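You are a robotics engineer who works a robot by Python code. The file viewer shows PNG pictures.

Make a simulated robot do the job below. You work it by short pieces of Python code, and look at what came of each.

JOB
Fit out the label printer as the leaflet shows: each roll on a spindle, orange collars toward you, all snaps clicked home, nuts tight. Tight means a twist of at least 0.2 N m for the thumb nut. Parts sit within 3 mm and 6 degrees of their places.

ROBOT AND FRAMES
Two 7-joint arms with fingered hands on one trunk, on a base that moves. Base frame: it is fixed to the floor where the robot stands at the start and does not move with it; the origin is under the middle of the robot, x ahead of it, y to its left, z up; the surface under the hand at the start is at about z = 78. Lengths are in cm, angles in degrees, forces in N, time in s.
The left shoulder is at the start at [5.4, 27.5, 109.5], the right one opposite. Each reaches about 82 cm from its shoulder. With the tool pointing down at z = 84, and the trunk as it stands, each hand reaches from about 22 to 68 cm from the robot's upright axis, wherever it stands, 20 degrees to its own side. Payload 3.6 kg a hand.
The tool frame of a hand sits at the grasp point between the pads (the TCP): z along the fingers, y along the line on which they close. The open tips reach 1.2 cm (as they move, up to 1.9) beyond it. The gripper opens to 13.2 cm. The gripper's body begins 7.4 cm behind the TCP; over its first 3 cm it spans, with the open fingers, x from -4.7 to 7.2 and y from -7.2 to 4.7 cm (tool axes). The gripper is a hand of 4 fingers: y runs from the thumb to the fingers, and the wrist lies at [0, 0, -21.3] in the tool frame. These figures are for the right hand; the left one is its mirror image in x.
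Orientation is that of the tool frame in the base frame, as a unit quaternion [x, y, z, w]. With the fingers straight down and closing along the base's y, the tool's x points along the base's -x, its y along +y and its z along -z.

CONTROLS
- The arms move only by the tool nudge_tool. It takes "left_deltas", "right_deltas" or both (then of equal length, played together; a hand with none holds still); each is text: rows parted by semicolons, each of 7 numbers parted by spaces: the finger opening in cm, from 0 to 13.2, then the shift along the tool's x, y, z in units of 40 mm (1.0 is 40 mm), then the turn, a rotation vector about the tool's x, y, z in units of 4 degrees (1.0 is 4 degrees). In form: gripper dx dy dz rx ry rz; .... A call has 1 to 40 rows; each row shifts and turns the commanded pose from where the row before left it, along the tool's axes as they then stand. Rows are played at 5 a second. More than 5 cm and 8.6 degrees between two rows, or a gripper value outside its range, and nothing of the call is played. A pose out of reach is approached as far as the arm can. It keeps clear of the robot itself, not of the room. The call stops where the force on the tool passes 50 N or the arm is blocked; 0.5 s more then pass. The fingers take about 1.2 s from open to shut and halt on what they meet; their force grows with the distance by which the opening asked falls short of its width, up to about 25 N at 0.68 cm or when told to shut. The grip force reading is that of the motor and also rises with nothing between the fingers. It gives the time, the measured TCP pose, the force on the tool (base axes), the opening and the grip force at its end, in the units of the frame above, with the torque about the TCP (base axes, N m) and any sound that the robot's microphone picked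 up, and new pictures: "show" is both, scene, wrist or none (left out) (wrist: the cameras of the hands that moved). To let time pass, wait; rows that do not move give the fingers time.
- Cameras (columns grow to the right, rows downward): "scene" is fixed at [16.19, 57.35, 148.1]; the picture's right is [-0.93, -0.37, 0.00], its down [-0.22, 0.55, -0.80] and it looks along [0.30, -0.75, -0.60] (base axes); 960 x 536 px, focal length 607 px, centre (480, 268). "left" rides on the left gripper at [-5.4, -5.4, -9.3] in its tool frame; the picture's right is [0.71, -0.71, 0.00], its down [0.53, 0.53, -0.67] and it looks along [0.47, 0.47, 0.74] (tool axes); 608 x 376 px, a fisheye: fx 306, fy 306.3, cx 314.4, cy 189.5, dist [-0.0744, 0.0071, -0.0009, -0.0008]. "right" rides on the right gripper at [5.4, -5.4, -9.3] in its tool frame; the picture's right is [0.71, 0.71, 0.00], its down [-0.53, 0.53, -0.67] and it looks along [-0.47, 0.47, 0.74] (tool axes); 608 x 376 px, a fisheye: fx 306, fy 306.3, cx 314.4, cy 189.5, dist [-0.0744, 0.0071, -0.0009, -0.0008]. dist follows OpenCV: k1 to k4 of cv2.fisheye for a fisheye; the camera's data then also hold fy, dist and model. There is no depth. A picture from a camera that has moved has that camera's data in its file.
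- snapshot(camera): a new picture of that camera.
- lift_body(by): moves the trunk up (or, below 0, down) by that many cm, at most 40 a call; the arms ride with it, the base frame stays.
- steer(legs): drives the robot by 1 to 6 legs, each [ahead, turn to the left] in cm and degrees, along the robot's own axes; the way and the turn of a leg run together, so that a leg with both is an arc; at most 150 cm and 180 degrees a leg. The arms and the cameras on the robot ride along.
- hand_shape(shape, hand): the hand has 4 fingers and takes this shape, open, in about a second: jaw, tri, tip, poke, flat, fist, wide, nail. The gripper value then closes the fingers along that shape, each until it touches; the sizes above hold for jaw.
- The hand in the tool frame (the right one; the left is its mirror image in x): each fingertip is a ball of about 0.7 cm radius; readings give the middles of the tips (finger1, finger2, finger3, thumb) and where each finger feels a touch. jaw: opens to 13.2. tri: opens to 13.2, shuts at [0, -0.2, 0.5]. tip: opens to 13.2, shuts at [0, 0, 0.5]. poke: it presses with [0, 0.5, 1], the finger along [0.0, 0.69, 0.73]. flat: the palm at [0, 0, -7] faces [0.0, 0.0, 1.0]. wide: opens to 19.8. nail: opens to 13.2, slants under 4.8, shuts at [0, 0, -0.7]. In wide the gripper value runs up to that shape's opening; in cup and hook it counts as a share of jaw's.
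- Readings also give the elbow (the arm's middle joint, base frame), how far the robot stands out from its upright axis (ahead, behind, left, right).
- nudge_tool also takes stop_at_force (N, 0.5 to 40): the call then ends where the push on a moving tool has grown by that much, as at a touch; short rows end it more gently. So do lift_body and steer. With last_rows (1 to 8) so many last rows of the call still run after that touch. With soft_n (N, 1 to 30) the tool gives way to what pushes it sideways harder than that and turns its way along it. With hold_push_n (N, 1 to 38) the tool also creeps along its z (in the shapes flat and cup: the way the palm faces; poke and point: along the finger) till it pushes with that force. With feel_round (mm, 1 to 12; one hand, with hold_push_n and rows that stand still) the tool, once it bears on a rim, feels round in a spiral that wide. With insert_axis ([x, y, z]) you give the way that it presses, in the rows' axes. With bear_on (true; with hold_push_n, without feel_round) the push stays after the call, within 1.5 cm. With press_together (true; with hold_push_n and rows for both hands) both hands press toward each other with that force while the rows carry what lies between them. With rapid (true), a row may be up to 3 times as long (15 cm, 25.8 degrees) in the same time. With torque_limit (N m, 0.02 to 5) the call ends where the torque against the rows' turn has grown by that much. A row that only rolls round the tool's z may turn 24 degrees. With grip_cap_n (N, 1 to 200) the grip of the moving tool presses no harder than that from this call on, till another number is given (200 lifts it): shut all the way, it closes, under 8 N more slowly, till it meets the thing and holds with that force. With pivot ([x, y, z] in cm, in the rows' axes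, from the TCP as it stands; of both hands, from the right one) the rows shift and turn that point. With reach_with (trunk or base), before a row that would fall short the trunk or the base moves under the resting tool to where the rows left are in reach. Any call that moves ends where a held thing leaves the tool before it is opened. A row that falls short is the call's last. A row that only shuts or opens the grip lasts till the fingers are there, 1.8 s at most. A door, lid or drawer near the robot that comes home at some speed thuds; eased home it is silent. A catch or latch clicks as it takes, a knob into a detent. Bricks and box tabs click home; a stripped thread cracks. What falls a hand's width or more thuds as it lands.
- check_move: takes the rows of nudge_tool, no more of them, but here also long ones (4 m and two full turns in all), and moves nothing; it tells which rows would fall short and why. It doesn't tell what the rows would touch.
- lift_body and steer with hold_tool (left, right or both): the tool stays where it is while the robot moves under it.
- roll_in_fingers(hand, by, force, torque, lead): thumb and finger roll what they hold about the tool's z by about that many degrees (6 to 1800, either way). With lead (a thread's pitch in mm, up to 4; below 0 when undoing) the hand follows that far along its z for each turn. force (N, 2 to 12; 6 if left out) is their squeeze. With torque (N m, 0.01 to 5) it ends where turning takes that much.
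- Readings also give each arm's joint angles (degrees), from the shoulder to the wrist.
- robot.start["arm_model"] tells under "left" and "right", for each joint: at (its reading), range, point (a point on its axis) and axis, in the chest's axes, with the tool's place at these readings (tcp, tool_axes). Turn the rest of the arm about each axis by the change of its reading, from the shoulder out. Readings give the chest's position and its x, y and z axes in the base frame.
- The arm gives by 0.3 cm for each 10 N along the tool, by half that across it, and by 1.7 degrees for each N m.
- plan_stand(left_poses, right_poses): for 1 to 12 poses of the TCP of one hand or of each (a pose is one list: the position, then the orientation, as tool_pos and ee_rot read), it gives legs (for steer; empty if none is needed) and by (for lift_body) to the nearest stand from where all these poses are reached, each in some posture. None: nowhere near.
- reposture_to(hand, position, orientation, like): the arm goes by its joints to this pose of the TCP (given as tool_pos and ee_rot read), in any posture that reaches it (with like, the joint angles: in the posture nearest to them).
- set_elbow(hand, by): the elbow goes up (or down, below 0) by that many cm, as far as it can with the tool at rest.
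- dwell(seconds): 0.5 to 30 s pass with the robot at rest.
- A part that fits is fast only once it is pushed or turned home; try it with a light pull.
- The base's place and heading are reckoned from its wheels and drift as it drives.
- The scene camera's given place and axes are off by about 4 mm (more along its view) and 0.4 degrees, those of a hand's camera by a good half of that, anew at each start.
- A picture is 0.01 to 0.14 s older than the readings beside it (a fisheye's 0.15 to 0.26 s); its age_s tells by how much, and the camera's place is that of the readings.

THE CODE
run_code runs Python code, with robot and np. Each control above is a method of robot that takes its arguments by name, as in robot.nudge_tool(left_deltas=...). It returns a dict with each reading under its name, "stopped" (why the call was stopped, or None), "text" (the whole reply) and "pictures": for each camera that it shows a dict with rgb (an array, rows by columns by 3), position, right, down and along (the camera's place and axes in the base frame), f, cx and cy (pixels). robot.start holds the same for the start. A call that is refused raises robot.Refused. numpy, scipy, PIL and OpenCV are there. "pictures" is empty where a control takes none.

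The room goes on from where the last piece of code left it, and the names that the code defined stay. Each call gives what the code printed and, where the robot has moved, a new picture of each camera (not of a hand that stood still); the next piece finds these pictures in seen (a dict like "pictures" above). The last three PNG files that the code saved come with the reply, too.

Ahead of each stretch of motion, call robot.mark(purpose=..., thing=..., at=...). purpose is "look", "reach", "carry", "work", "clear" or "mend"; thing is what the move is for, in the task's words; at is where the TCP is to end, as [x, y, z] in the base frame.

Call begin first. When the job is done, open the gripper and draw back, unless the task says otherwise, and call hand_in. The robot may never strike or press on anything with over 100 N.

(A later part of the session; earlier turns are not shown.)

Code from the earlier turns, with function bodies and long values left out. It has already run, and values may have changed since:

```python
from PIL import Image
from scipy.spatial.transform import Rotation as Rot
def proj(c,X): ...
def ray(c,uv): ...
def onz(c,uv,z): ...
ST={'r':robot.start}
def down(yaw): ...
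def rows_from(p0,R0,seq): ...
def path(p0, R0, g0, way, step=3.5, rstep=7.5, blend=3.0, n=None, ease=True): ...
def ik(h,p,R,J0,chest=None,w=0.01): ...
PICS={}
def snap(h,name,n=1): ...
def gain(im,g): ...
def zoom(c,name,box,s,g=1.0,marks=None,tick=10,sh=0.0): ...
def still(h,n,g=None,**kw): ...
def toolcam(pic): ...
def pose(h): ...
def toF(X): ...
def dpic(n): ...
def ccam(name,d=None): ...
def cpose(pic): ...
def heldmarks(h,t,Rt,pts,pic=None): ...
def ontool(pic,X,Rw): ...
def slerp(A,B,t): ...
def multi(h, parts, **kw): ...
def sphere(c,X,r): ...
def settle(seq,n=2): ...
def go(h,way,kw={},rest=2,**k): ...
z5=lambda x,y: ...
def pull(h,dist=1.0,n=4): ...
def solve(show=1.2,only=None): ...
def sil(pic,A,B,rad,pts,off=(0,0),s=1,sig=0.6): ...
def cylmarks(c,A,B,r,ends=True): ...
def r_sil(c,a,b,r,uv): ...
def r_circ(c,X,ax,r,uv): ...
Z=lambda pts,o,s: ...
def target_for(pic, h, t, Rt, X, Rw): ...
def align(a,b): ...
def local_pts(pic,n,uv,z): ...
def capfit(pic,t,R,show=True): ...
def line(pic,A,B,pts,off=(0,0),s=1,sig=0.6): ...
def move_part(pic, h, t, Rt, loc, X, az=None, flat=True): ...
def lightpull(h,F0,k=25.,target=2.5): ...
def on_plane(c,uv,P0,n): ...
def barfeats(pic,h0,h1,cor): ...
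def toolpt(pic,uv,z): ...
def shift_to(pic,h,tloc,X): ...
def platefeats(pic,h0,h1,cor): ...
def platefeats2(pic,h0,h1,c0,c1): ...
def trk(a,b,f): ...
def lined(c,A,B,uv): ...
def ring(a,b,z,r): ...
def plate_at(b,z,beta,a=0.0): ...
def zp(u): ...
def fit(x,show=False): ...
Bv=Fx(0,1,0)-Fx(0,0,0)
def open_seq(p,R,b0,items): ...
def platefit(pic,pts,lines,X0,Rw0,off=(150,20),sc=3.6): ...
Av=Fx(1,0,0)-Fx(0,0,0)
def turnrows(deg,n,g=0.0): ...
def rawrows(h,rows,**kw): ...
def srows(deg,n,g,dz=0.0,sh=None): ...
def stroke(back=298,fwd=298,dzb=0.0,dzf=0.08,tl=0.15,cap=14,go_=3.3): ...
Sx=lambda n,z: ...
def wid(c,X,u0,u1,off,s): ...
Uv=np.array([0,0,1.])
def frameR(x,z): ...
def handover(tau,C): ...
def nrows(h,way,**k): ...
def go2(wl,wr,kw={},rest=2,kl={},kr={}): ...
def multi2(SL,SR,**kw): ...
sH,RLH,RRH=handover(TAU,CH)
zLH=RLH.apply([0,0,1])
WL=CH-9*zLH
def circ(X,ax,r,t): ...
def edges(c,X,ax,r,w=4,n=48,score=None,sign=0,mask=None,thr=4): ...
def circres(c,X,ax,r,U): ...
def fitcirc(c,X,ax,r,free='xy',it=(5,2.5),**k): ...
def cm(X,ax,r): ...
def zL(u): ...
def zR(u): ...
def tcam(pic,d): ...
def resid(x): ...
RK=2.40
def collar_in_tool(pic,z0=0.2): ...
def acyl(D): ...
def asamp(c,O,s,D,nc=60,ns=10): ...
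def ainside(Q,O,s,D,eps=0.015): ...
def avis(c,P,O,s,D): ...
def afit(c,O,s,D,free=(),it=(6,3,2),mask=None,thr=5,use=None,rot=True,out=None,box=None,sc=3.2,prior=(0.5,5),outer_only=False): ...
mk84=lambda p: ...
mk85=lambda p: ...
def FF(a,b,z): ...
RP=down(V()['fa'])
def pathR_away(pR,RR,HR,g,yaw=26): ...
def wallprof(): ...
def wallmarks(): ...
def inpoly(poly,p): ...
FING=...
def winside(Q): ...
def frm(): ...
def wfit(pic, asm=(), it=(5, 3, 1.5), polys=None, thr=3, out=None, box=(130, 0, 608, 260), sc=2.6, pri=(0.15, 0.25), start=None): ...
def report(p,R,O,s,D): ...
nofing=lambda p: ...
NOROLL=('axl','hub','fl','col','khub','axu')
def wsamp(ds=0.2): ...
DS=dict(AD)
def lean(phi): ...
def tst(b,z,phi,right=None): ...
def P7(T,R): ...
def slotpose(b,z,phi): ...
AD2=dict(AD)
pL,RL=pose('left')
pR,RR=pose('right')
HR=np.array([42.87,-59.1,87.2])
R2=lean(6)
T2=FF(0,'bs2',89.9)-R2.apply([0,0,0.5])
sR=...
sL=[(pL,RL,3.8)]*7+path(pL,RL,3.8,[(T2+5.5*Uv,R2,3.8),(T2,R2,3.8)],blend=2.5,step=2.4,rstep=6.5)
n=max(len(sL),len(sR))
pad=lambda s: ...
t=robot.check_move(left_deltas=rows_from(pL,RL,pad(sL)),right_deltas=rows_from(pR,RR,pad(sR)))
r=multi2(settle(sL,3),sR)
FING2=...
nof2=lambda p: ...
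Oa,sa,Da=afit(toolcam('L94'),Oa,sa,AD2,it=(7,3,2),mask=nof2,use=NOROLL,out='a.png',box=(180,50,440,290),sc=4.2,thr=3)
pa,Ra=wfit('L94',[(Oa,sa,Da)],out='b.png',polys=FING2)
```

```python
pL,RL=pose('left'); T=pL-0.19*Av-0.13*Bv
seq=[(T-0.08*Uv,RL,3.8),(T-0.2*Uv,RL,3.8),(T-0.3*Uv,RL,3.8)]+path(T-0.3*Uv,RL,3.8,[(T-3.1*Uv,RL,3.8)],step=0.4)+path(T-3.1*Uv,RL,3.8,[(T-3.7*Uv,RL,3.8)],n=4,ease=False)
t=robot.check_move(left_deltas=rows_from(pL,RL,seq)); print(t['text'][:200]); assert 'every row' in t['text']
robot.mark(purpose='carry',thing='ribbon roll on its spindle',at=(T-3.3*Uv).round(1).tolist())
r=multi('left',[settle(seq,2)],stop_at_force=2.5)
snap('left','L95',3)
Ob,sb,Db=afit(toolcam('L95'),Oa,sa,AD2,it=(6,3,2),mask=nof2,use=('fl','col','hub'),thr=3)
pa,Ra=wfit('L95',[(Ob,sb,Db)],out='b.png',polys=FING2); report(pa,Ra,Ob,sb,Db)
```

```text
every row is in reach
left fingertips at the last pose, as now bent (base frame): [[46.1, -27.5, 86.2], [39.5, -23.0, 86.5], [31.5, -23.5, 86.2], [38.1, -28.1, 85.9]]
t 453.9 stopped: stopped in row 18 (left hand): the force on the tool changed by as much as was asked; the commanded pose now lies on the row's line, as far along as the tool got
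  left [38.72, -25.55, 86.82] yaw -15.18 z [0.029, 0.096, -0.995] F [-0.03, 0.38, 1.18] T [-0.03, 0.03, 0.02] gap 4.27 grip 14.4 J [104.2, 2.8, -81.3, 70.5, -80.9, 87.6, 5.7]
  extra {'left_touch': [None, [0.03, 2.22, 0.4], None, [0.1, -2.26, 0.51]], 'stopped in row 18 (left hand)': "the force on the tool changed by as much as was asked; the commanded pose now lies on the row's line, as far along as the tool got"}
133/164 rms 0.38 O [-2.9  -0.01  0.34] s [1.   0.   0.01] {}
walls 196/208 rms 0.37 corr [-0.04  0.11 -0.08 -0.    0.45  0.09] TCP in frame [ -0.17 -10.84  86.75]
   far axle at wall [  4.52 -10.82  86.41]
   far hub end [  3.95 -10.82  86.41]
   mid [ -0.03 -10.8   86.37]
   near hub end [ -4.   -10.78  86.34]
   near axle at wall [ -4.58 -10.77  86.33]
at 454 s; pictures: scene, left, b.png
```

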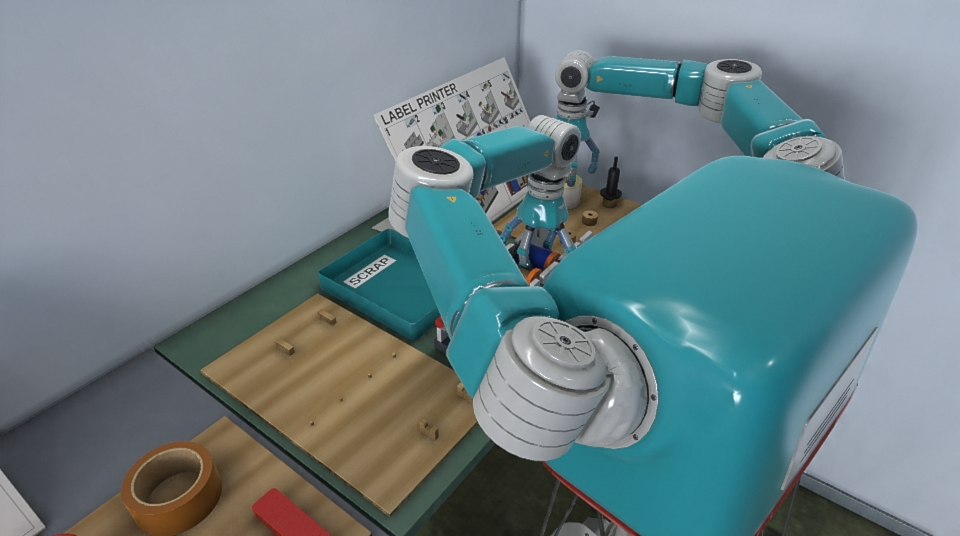

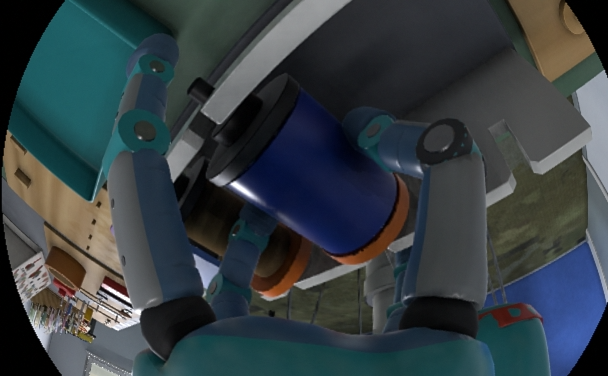

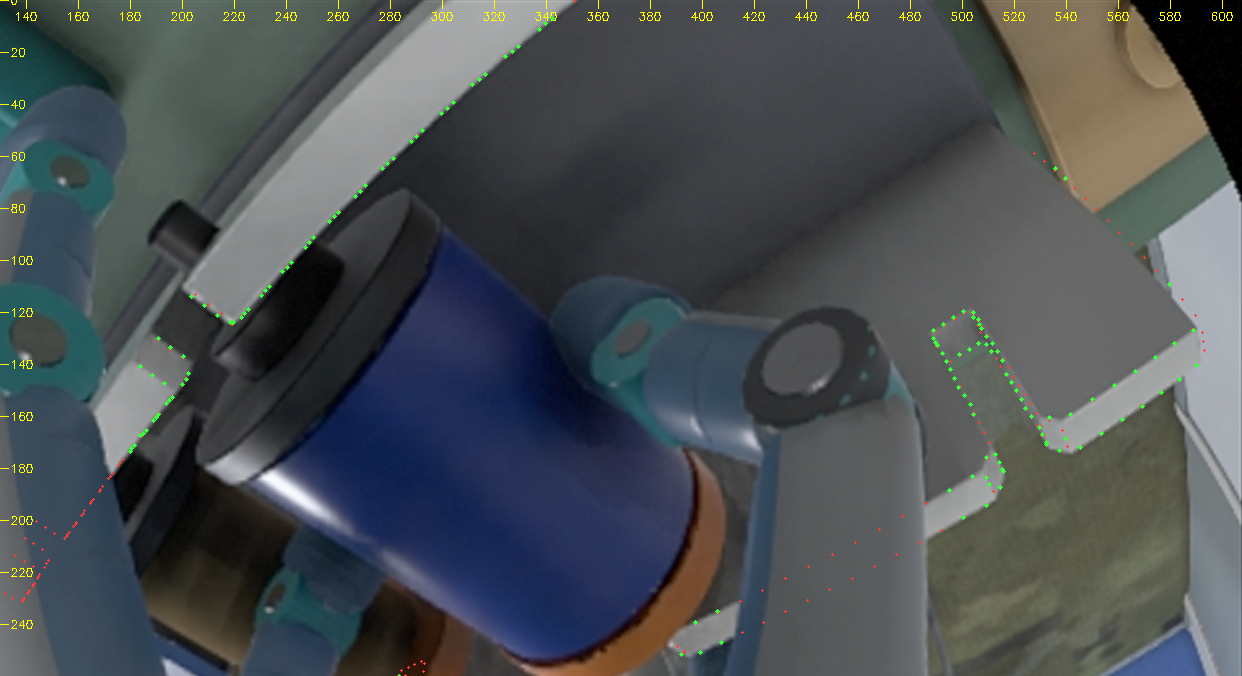

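```python
pL,RL=pose('left'); pR,RR=pose('right'); B0=np.array([8.24,-0.02,0])
def tst2(th,phi,dz=0):
    Q=Rot.from_euler('z',th,degrees=True); T,R=slotpose('bs3',85.45,phi); T=B0+Q.apply(T-B0)-dz*Uv; R=Q*R
    sL=path(pL,RL,3.8,[(pL+8*Uv,RL,3.8),(T+8*Uv,R,3.8),(T,R,3.8)],step=5,rstep=10,ease=False)
    t=robot.check_move(left_deltas=rows_from(pL,RL,sL)); J,e=ik('left',T,R,np.array([99,17,-79,92,-85,83,12.])); print(th,phi,dz,len(sL),J.round(0),round(e,2),'|',t['text'].split('\n')[0][:150])
for th in (20,30,40,50):
    for phi,dz in ((25,0),(32,0),(32,10)): tst2(th,phi,dz)
zoom(ccam('R35'),'a.png',(380,0,608,376),3,g=-0.7,tick=20); zoom(ccam('L95'),'b.png',(280,180,608,376),3.5,g=-0.7,tick=20)
```

```text
20 25 0 6 [101.  -3. -84.  44. -79. 107.   5.] 0.05 | left hand would fall short: row 3, 4, 5, 6 (row 3: the arm would meet the robot's body; short by 1.4 cm and 4.0 degrees; the last pose is in reach wit
20 32 0 7 [101. -14. -84.  24. -83. 114.  -6.] 0.2 | left hand would fall short: row 3, 4, 5, 6, 7 (row 3: the arm would meet the robot's body; short by 2.4 cm and 10.0 degrees; no clear posture reaches 
20 32 10 7 [ 91. -21. -88.  13. -89. 105. -11.] 1.26 | left hand would fall short: row 3, 4, 5, 6, 7 (row 3: the arm would meet the robot's body; short by 2.7 cm and 7.0 degrees; no clear posture reaches t
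30 25 0 7 [ 98.  15. -85.  66. -74. 103.  18.] 0.02 | every row is in reach
30 32 0 8 [ 97.   9. -86.  55. -74. 111.  14.] 0.03 | every row is in reach
30 32 10 8 [ 88.   2. -90.  46. -81. 104.   9.] 0.05 | every row is in reach
40 25 0 8 [ 95.  30. -87.  83. -71.  99.  29.] 0.01 | every row is in reach
40 32 0 8 [ 95.  25. -88.  74. -69. 106.  26.] 0.01 | every row is in reach
40 32 10 9 [ 86.  19. -92.  67. -77.  99.  22.] 0.01 | every row is in reach
50 25 0 10 [ 93.  45. -89.  97. -69.  95.  37.] 0.01 | every row is in reach
50 32 0 10 [ 93.  41. -90.  90. -65. 101.  34.] 0.01 | every row is in reach
50 32 10 10 [ 84.  35. -94.  84. -74.  94.  31.] 0.0 | every row is in reach
at 454 s; pictures: scene, a.png, b.png
```

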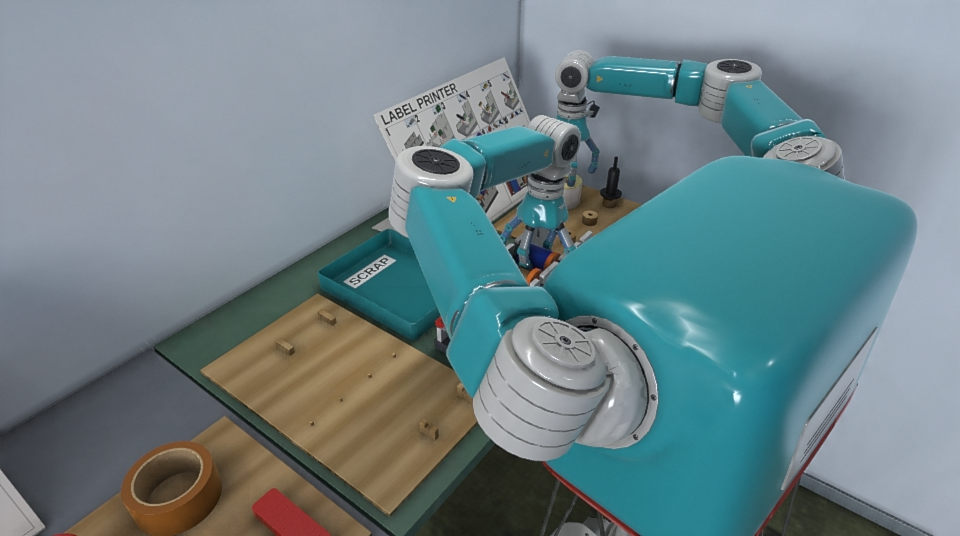

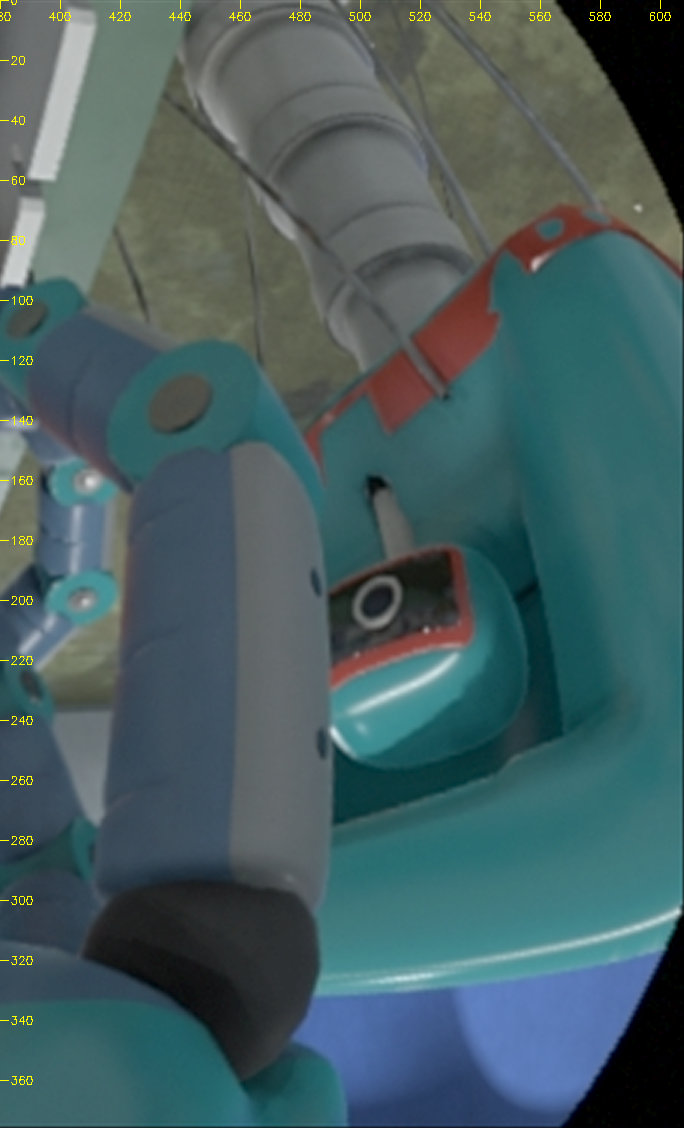

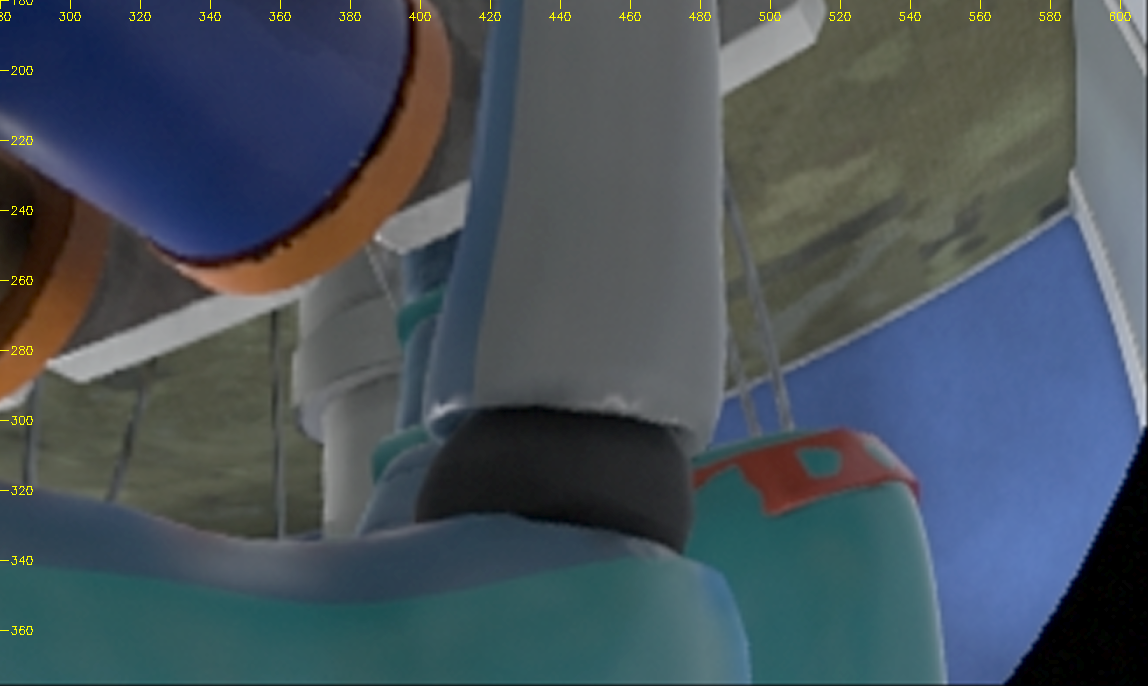

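```python
cR=ccam('R35'); cL=ccam('L95'); c87=ccam('L87')
def tri2(obs):
    A=np.zeros((3,3)); b=np.zeros(3)
    for c,uv in obs:
        d=np.ravel(ray(c,np.array([uv],float))); d/=np.linalg.norm(d); M=np.eye(3)-np.outer(d,d); A+=M; b+=M@c['position']
    X=np.linalg.solve(A,b); return X,[np.linalg.norm(proj(c,X)-uv).round(1) for c,uv in obs]
X,e=tri2([(cR,(380+550/3,228/3)),(cL,(280+820/3.5,180+465/3.5)),(c87,(1085/2,519/2))]); cp=np.array(ST['r']['chest position']); C=np.array(ST['r']['chest axes'])
print('teal patch on rim',X,e,'chest',C@(X-cp),'frame',toF(X))
for uv in ((440,10),(425,50),(412,88)): print('table edge',toF(onz(cR,np.array(uv,float),78.0)))
print(sorted(k for k in PICS if k[0]=='S'))
Image.fromarray(robot.start['pictures']['scene']['rgb']).resize((1920,1072),Image.LANCZOS).save('a.png')
Image.fromarray(np.hstack([gain(robot.start['pictures'][h]['rgb'],1.5) for h in ('left','right')])).resize((1824,564),Image.LANCZOS).save('b.png')
print(robot.start.get('stands out'))
```

```text
teal patch on rim [ 10.51 -19.88  86.1 ] [np.float64(2.3), np.float64(3.5), np.float64(3.4)] chest [  9.88 -17.3  -20.3 ] frame [-28.82 -12.78  86.1 ]
table edge [-12.35 -11.98  78.  ]
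table edge [-12.23  -4.91  78.  ]
table edge [-12.42   3.09  78.  ]
['S0', 'S1', 'S10', 'S11', 'S12', 'S2', 'S3', 'S4', 'S5', 'S6', 'S7', 'S8', 'S9']
[49.9, 25.4, 34.6, 58.8]
at 454 s; pictures: a.png, b.png
```

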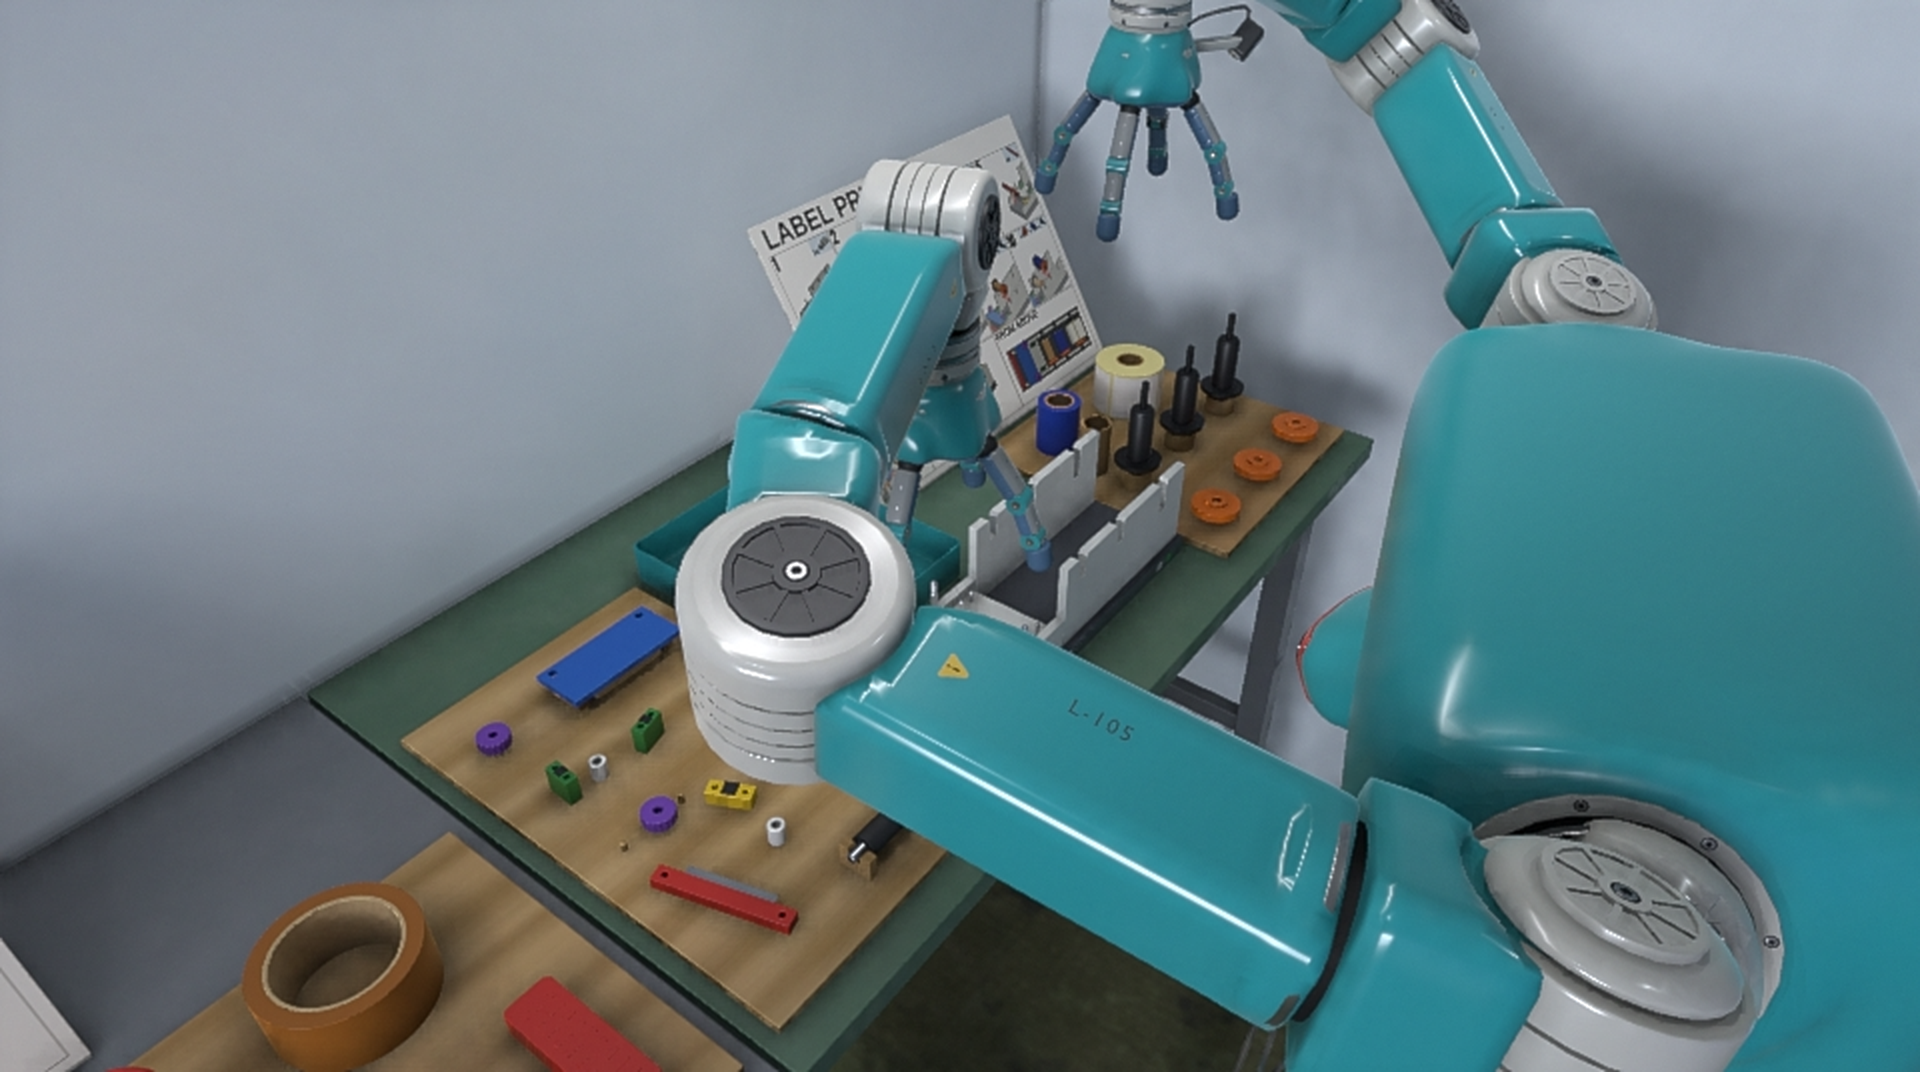

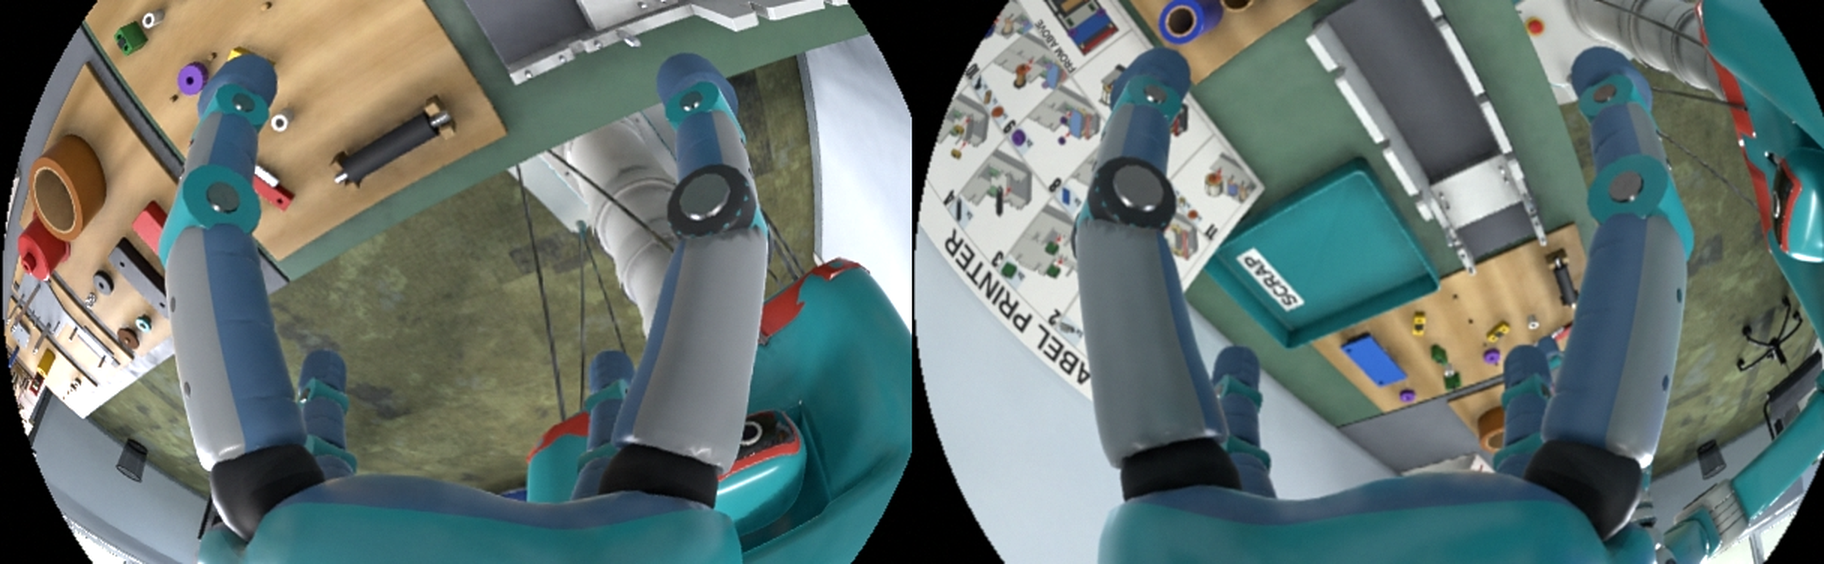

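```python
snap('right','R37',3); c=ccam('R37')
Xi,_,U,info=fitcirc(c,[42.87,-59.1,84.3],Uv,1.3,free='xyz',score=(1,1,0),it=(8,4,2)); print('inner xyz',Xi,info)
Xo,ro,U3,info=fitcirc(c,Xi,Uv,3.8,free='xyr',score=(0,-1,0),mask=lambda p:p[1]>110,it=(8,4,2)); print('outer',Xo,ro,info)
DS3=dict(DS); DS3.update(Rr=1.2,k0=5.76,k1=5.77,k2=5.78,Lt=8.62)
S3=np.array([32.95,-61.7,0])
zoom(c,'a.png',(220,0,608,220),3.2,g=-0.8,marks=[cm(Xi,Uv,1.3),cm(Xi,Uv,ro),cm(Xi-5.55*Uv,Uv,ro),cm(S3+81.9*Uv,Uv,2.4),cm(S3+87.65*Uv,Uv,1.1),cm(S3+90.55*Uv,Uv,0.3)])
print(pose('right')[0])
```

```text
inner xyz [ 42.76 -59.79  85.46] 31/39 rms 0.36
outer [ 43.02 -60.18  85.46] 3.781010936050763 13/15 rms 0.50
[ 42.9  -59.41  87.06]
at 454 s; pictures: a.png
```

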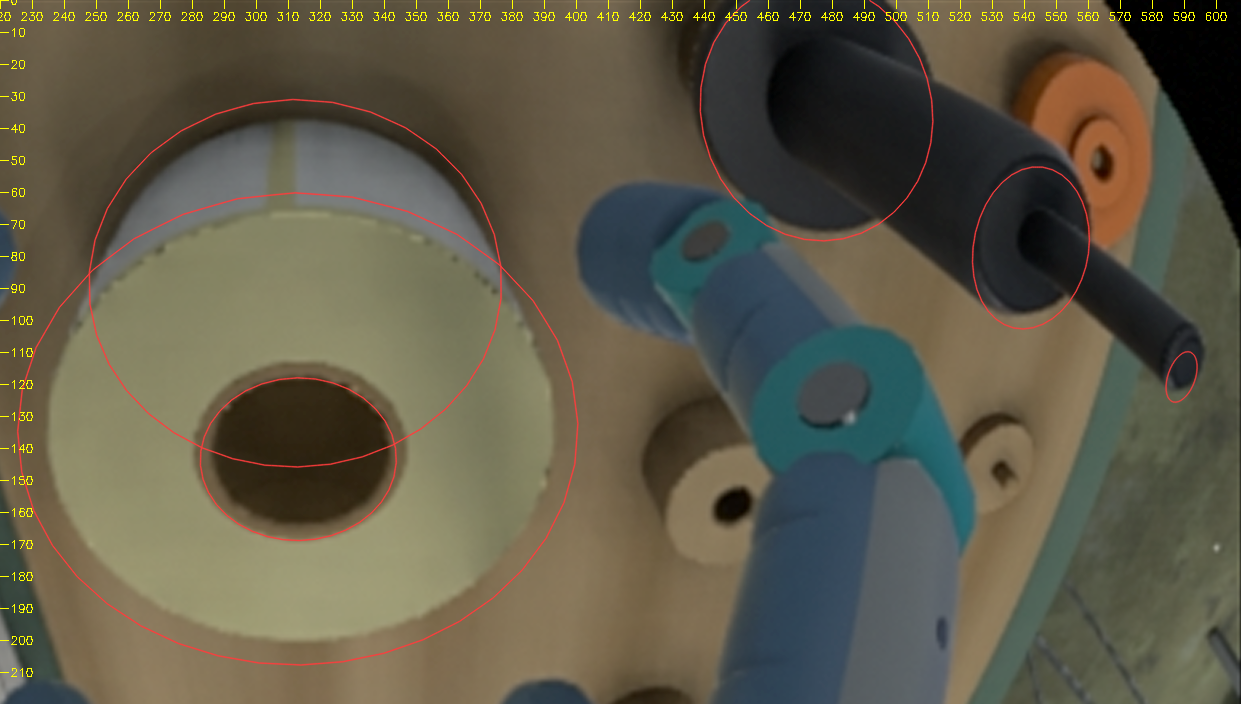

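```python
Xo,ro,U3,info=fitcirc(c,[42.95,-59.35,84.3],Uv,3.78,free='xyr',score=(0,-1,0),mask=lambda p:p[1]>110,it=(8,4,2),n=96,thr=2); print('outer',Xo,ro,info)
Xi,ri,U,info=fitcirc(c,Xo,Uv,1.29,free='xyr',score=(1,1,0),it=(2.5,1.5)); print('inner',Xi,ri,info)
Xc,rc,U,info=fitcirc(c,Xo,Uv,1.54,free='xyr',score=(0,1,0),it=(2.5,1.5)); print('core',Xc,rc,info)
S3=np.array([32.93,-61.82,0])
zoom(c,'a.png',(220,0,608,220),3.2,g=-0.8,marks=[cm(Xi,Uv,ri),cm(Xo,Uv,ro),cm(Xo-5.55*Uv,Uv,ro),cm(S3+81.9*Uv,Uv,2.4),cm(S3+87.65*Uv,Uv,1.1),cm(S3+90.55*Uv,Uv,0.3)])
Xk,_,U,info=fitcirc(c,[24.2,-59.7,80.3],Uv,RK,free='xy',score=(-1,0,1),it=(8,3,2),mask=lambda p:p[1]<45 or p[0]>568); print('collar3',Xk,info)
```

```text
outer [ 42.91 -59.18  84.3 ] 3.7445470541786388 62/63 rms 0.25
inner [ 42.91 -59.19  84.3 ] 1.3020601712964583 48/48 rms 0.31
core [ 42.93 -59.18  84.3 ] 1.5579313453439516 48/48 rms 0.13
collar3 [ 24.23 -59.65  80.3 ] 31/31 rms 0.24
at 454 s; pictures: a.png
```

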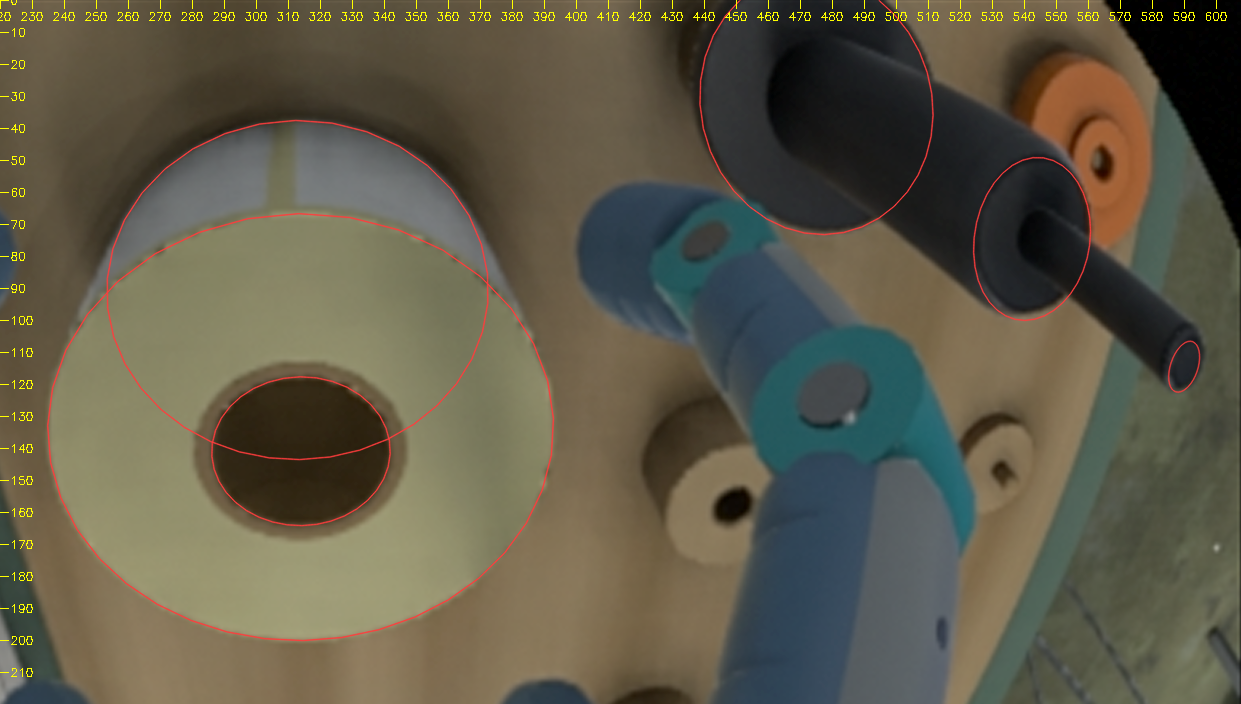

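```python
pL,RL=pose('left'); pR,RR=pose('right'); G3=np.array([42.92,-59.18,83.0])
sL=[(pL,RL,5.0)]*3+path(pL,RL,5.0,[(pL+2.5*Uv,RL,5.0),(pL+7*Uv+0.8*Bv,RP,5.8),(WL,RLH,10.0)],blend=2.0,step=2.4)
sR=[(pR,RR,9.3)]*10+path(pR,RR,9.3,[(G3,down(26),8.9)],step=0.9)
print(len(sL),len(sR),[round((q+Q.apply([-9.6,0,-0.7]))[2],1) for q,Q,g in sL])
robot.mark(purpose='reach',thing='label roll',at=G3.tolist())
r=multi2(settle(sL,1),sR)
snap('right','R38',2)
tr,_,U,info=fitcirc(toolcam('R38'),[0,0,-1.3],Uv,1.555,free='xyz',score=(0,1,-0.5),it=(5,3,2)); print('roll top in tool',tr,info)
zoom(toolcam('R38'),'a.png',(170,30,460,300),3.5,marks=[cm(tr,Uv,1.555),cm(tr,Uv,3.75)])
```

```text
22 17 [np.float64(87.5), np.float64(87.5), np.float64(87.5), np.float64(88.8), np.float64(91.1), np.float64(93.4), np.float64(94.5), np.float64(94.6), np.float64(94.5), np.float64(94.5), np.float64(94.4), np.float64(94.3), np.float64(94.2), np.float64(94.1), np.float64(94.1), np.float64(94.0), np.float64(94.1), np.float64(94.2), np.float64(94.3), np.float64(94.5), np.float64(94.8), np.float64(94.9)]
t 459.5 stopped: None
  left [42.23, -24.27, 103.25] yaw 75.06 z [-0.235, -0.877, -0.42] F [-0.1, -0.2, -0.9] T [-0.01, 0.0, 0.01] gap 9.88 grip 0.2 J [83.4, 42.9, -62.0, 115.6, -100.9, 33.6, 104.2]
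  right [42.95, -59.22, 83.01] yaw 25.77 z [-0.001, -0.002, -1.0] F [-0.2, 0.5, 0.9] T [0.02, -0.02, -0.01] gap 8.81 grip 0.0 J [73.2, 64.0, -69.8, 73.3, -89.1, 83.8, 65.0]
roll top in tool [ 0.01 -0.05 -1.41] 48/48 rms 0.21
at 460 s; pictures: scene, right, left, a.png
```

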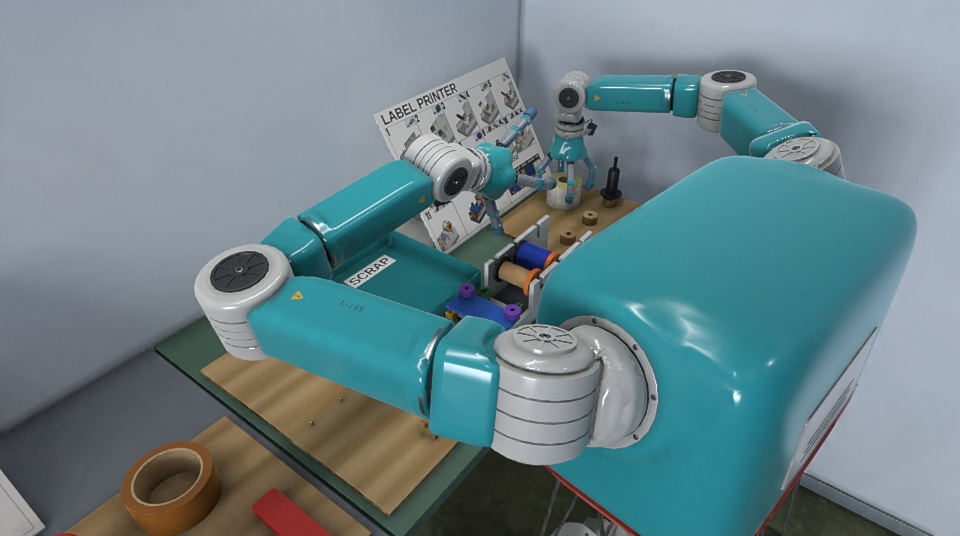

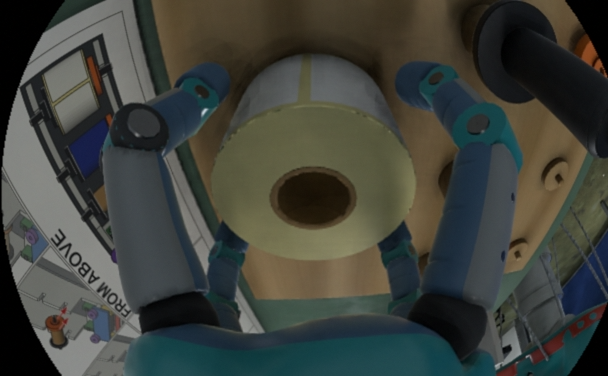

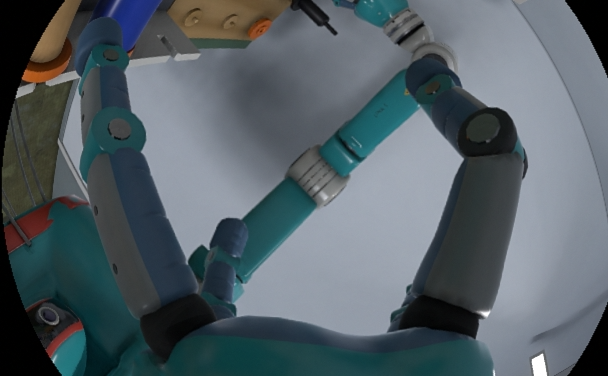

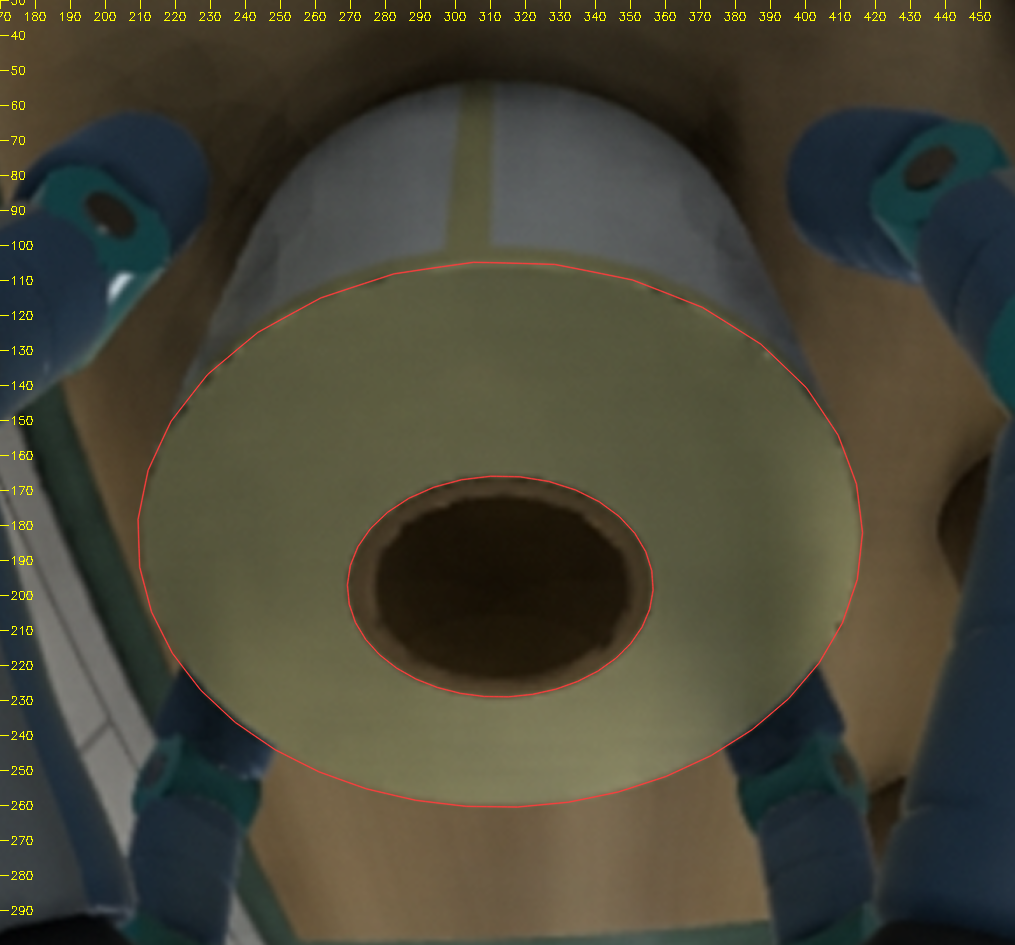

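```python
r=still('right',4,g=6.8,grip_cap_n=14); print(r['right_fingertips'])
snap('right','R39',2)
tr,_,U,info=fitcirc(toolcam('R39'),tr,Uv,1.555,free='xyz',score=(0,1,-0.5),it=(5,3,2)); print('roll top in tool',tr,info)
assert r['right_finger_force']>5 and np.hypot(*tr[:2])<0.2
pR,RR=pose('right'); robot.mark(purpose='carry',thing='label roll',at=[32.9,-61.8,86.1])
r=go('right',[(pR+1.5*Uv,RR,6.8)],rest=4,n=3); print(r['right_fingertips'])
snap('right','R40',2)
t2,_,U,info=fitcirc(toolcam('R40'),tr,Uv,1.555,free='xyz',score=(0,1,-0.5),it=(5,3,2)); print('roll top in tool',t2,info)
```

```text
t 461.4 stopped: None
  right [42.95, -59.2, 82.98] yaw 25.78 z [-0.002, -0.002, -1.0] F [-0.09, 0.34, 0.01] T [-0.01, 0.01, -0.01] gap 6.93 grip 5.8 J [73.2, 64.0, -69.8, 73.3, -89.1, 83.8, 65.0]
  extra {'right_touch': [[3.64, 0.04, 0.5], [0.01, 3.54, 0.51], [-3.52, 0.0, 0.55], [0.01, -3.59, 0.5]]}
[[4.17, 0.07, 0.43], [0.0, 4.16, 0.45], [-4.12, 0.06, 0.49], [-0.07, -4.06, 0.52]]
roll top in tool [ 0.01 -0.09 -1.42] 48/48 rms 0.23
t 463.3 stopped: None
  right [42.9, -59.19, 84.55] yaw 25.73 z [-0.003, -0.003, -1.0] F [0.2, -0.14, -1.73] T [0.03, 0.0, 0.02] gap 7.0 grip 6.0 J [74.5, 64.7, -69.3, 73.8, -88.5, 85.4, 65.1]
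  extra {'right_touch': [[3.58, 0.05, 0.44], [0.04, 3.64, 0.47], [-3.61, 0.03, 0.42], [0.02, -3.73, 0.41]]}
[[4.17, 0.07, 0.43], [0.0, 4.16, 0.45], [-4.12, 0.06, 0.49], [0.03, -4.19, 0.53]]
roll top in tool [ 0.03 -0.13 -1.43] 48/48 rms 0.24
at 463 s; pictures: scene, right
```

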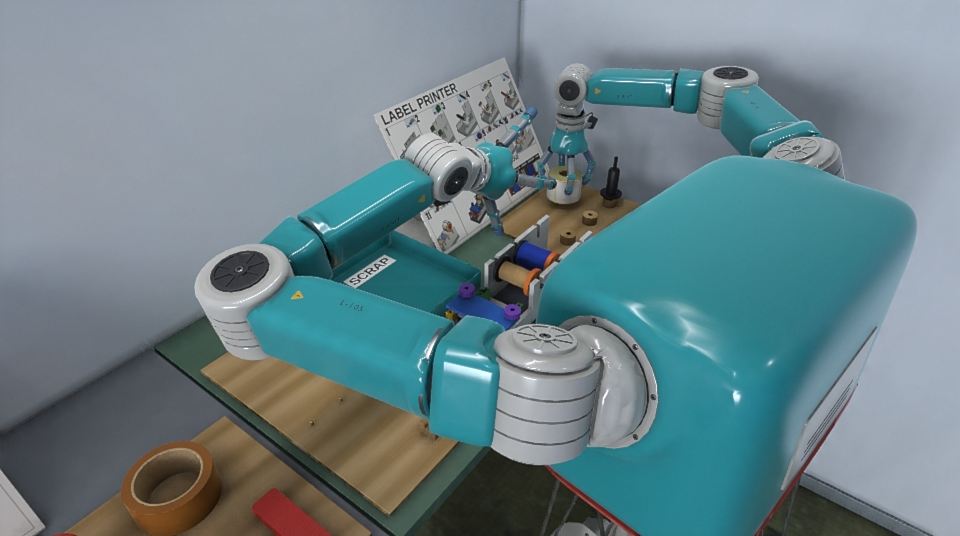

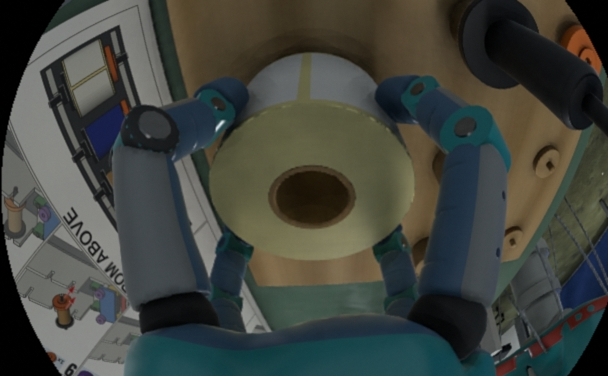

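```python
r=still('right',2,g=6.45)
snap('right','R41',2)
t2,_,U,info=fitcirc(toolcam('R41'),t2,Uv,1.555,free='xyz',score=(0,1,-0.5),it=(5,3,2)); print('roll top in tool',t2,info)
assert np.hypot(*t2[:2])<0.25 and t2[2]<-1.2
S3=np.array([32.98,-61.72,0])
r=go('right',[(np.array([42.0,-59.4,96.1]),down(26),6.45),(S3+96.3*Uv,down(26),6.45),(S3+92.55*Uv,down(26),6.45)],rest=4,step=1.8,blend=1.7)
snap('right','R42',3)
t2,_,U,info=fitcirc(toolcam('R42'),t2,Uv,1.555,free='xyz',score=(0,1,-0.5),it=(5,3,2)); print('roll top in tool',t2,info)
c=ccam('R42'); zoom(c,'a.png',(170,0,500,280),3.4,g=-0.7,marks=[cm(S3+81.9*Uv,Uv,2.4),cm(S3+87.65*Uv,Uv,1.1),cm(S3+90.55*Uv,Uv,0.39)])
```

```text
t 464.2 stopped: None
  right [42.89, -59.19, 84.54] yaw 25.72 z [-0.003, -0.002, -1.0] F [0.08, 0.12, -1.18] T [0.02, -0.01, 0.02] gap 6.75 grip 11.2 J [74.5, 64.7, -69.3, 73.8, -88.5, 85.4, 65.1]
  extra {'right_touch': [[3.49, 0.01, 0.55], [0.01, 3.56, 0.48], [-3.62, 0.03, 0.47], [0.01, -3.68, 0.49]]}
roll top in tool [ 0.02 -0.13 -1.45] 48/48 rms 0.19
t 468.7 stopped: None
  right [33.13, -61.71, 92.37] yaw 26.05 z [0.002, -0.001, -1.0] F [0.01, -0.09, -1.61] T [0.04, -0.03, 0.02] gap 6.76 grip 10.8 J [73.5, 85.4, -64.2, 91.3, -81.2, 90.4, 63.6]
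  extra {'right_touch': [[3.58, -0.07, 0.52], [-0.04, 3.65, 0.52], [-3.54, 0.0, 0.58], [-0.01, -3.7, 0.49]]}
roll top in tool [ 0.02 -0.13 -1.44] 48/48 rms 0.20
at 469 s; pictures: scene, right, a.png
```

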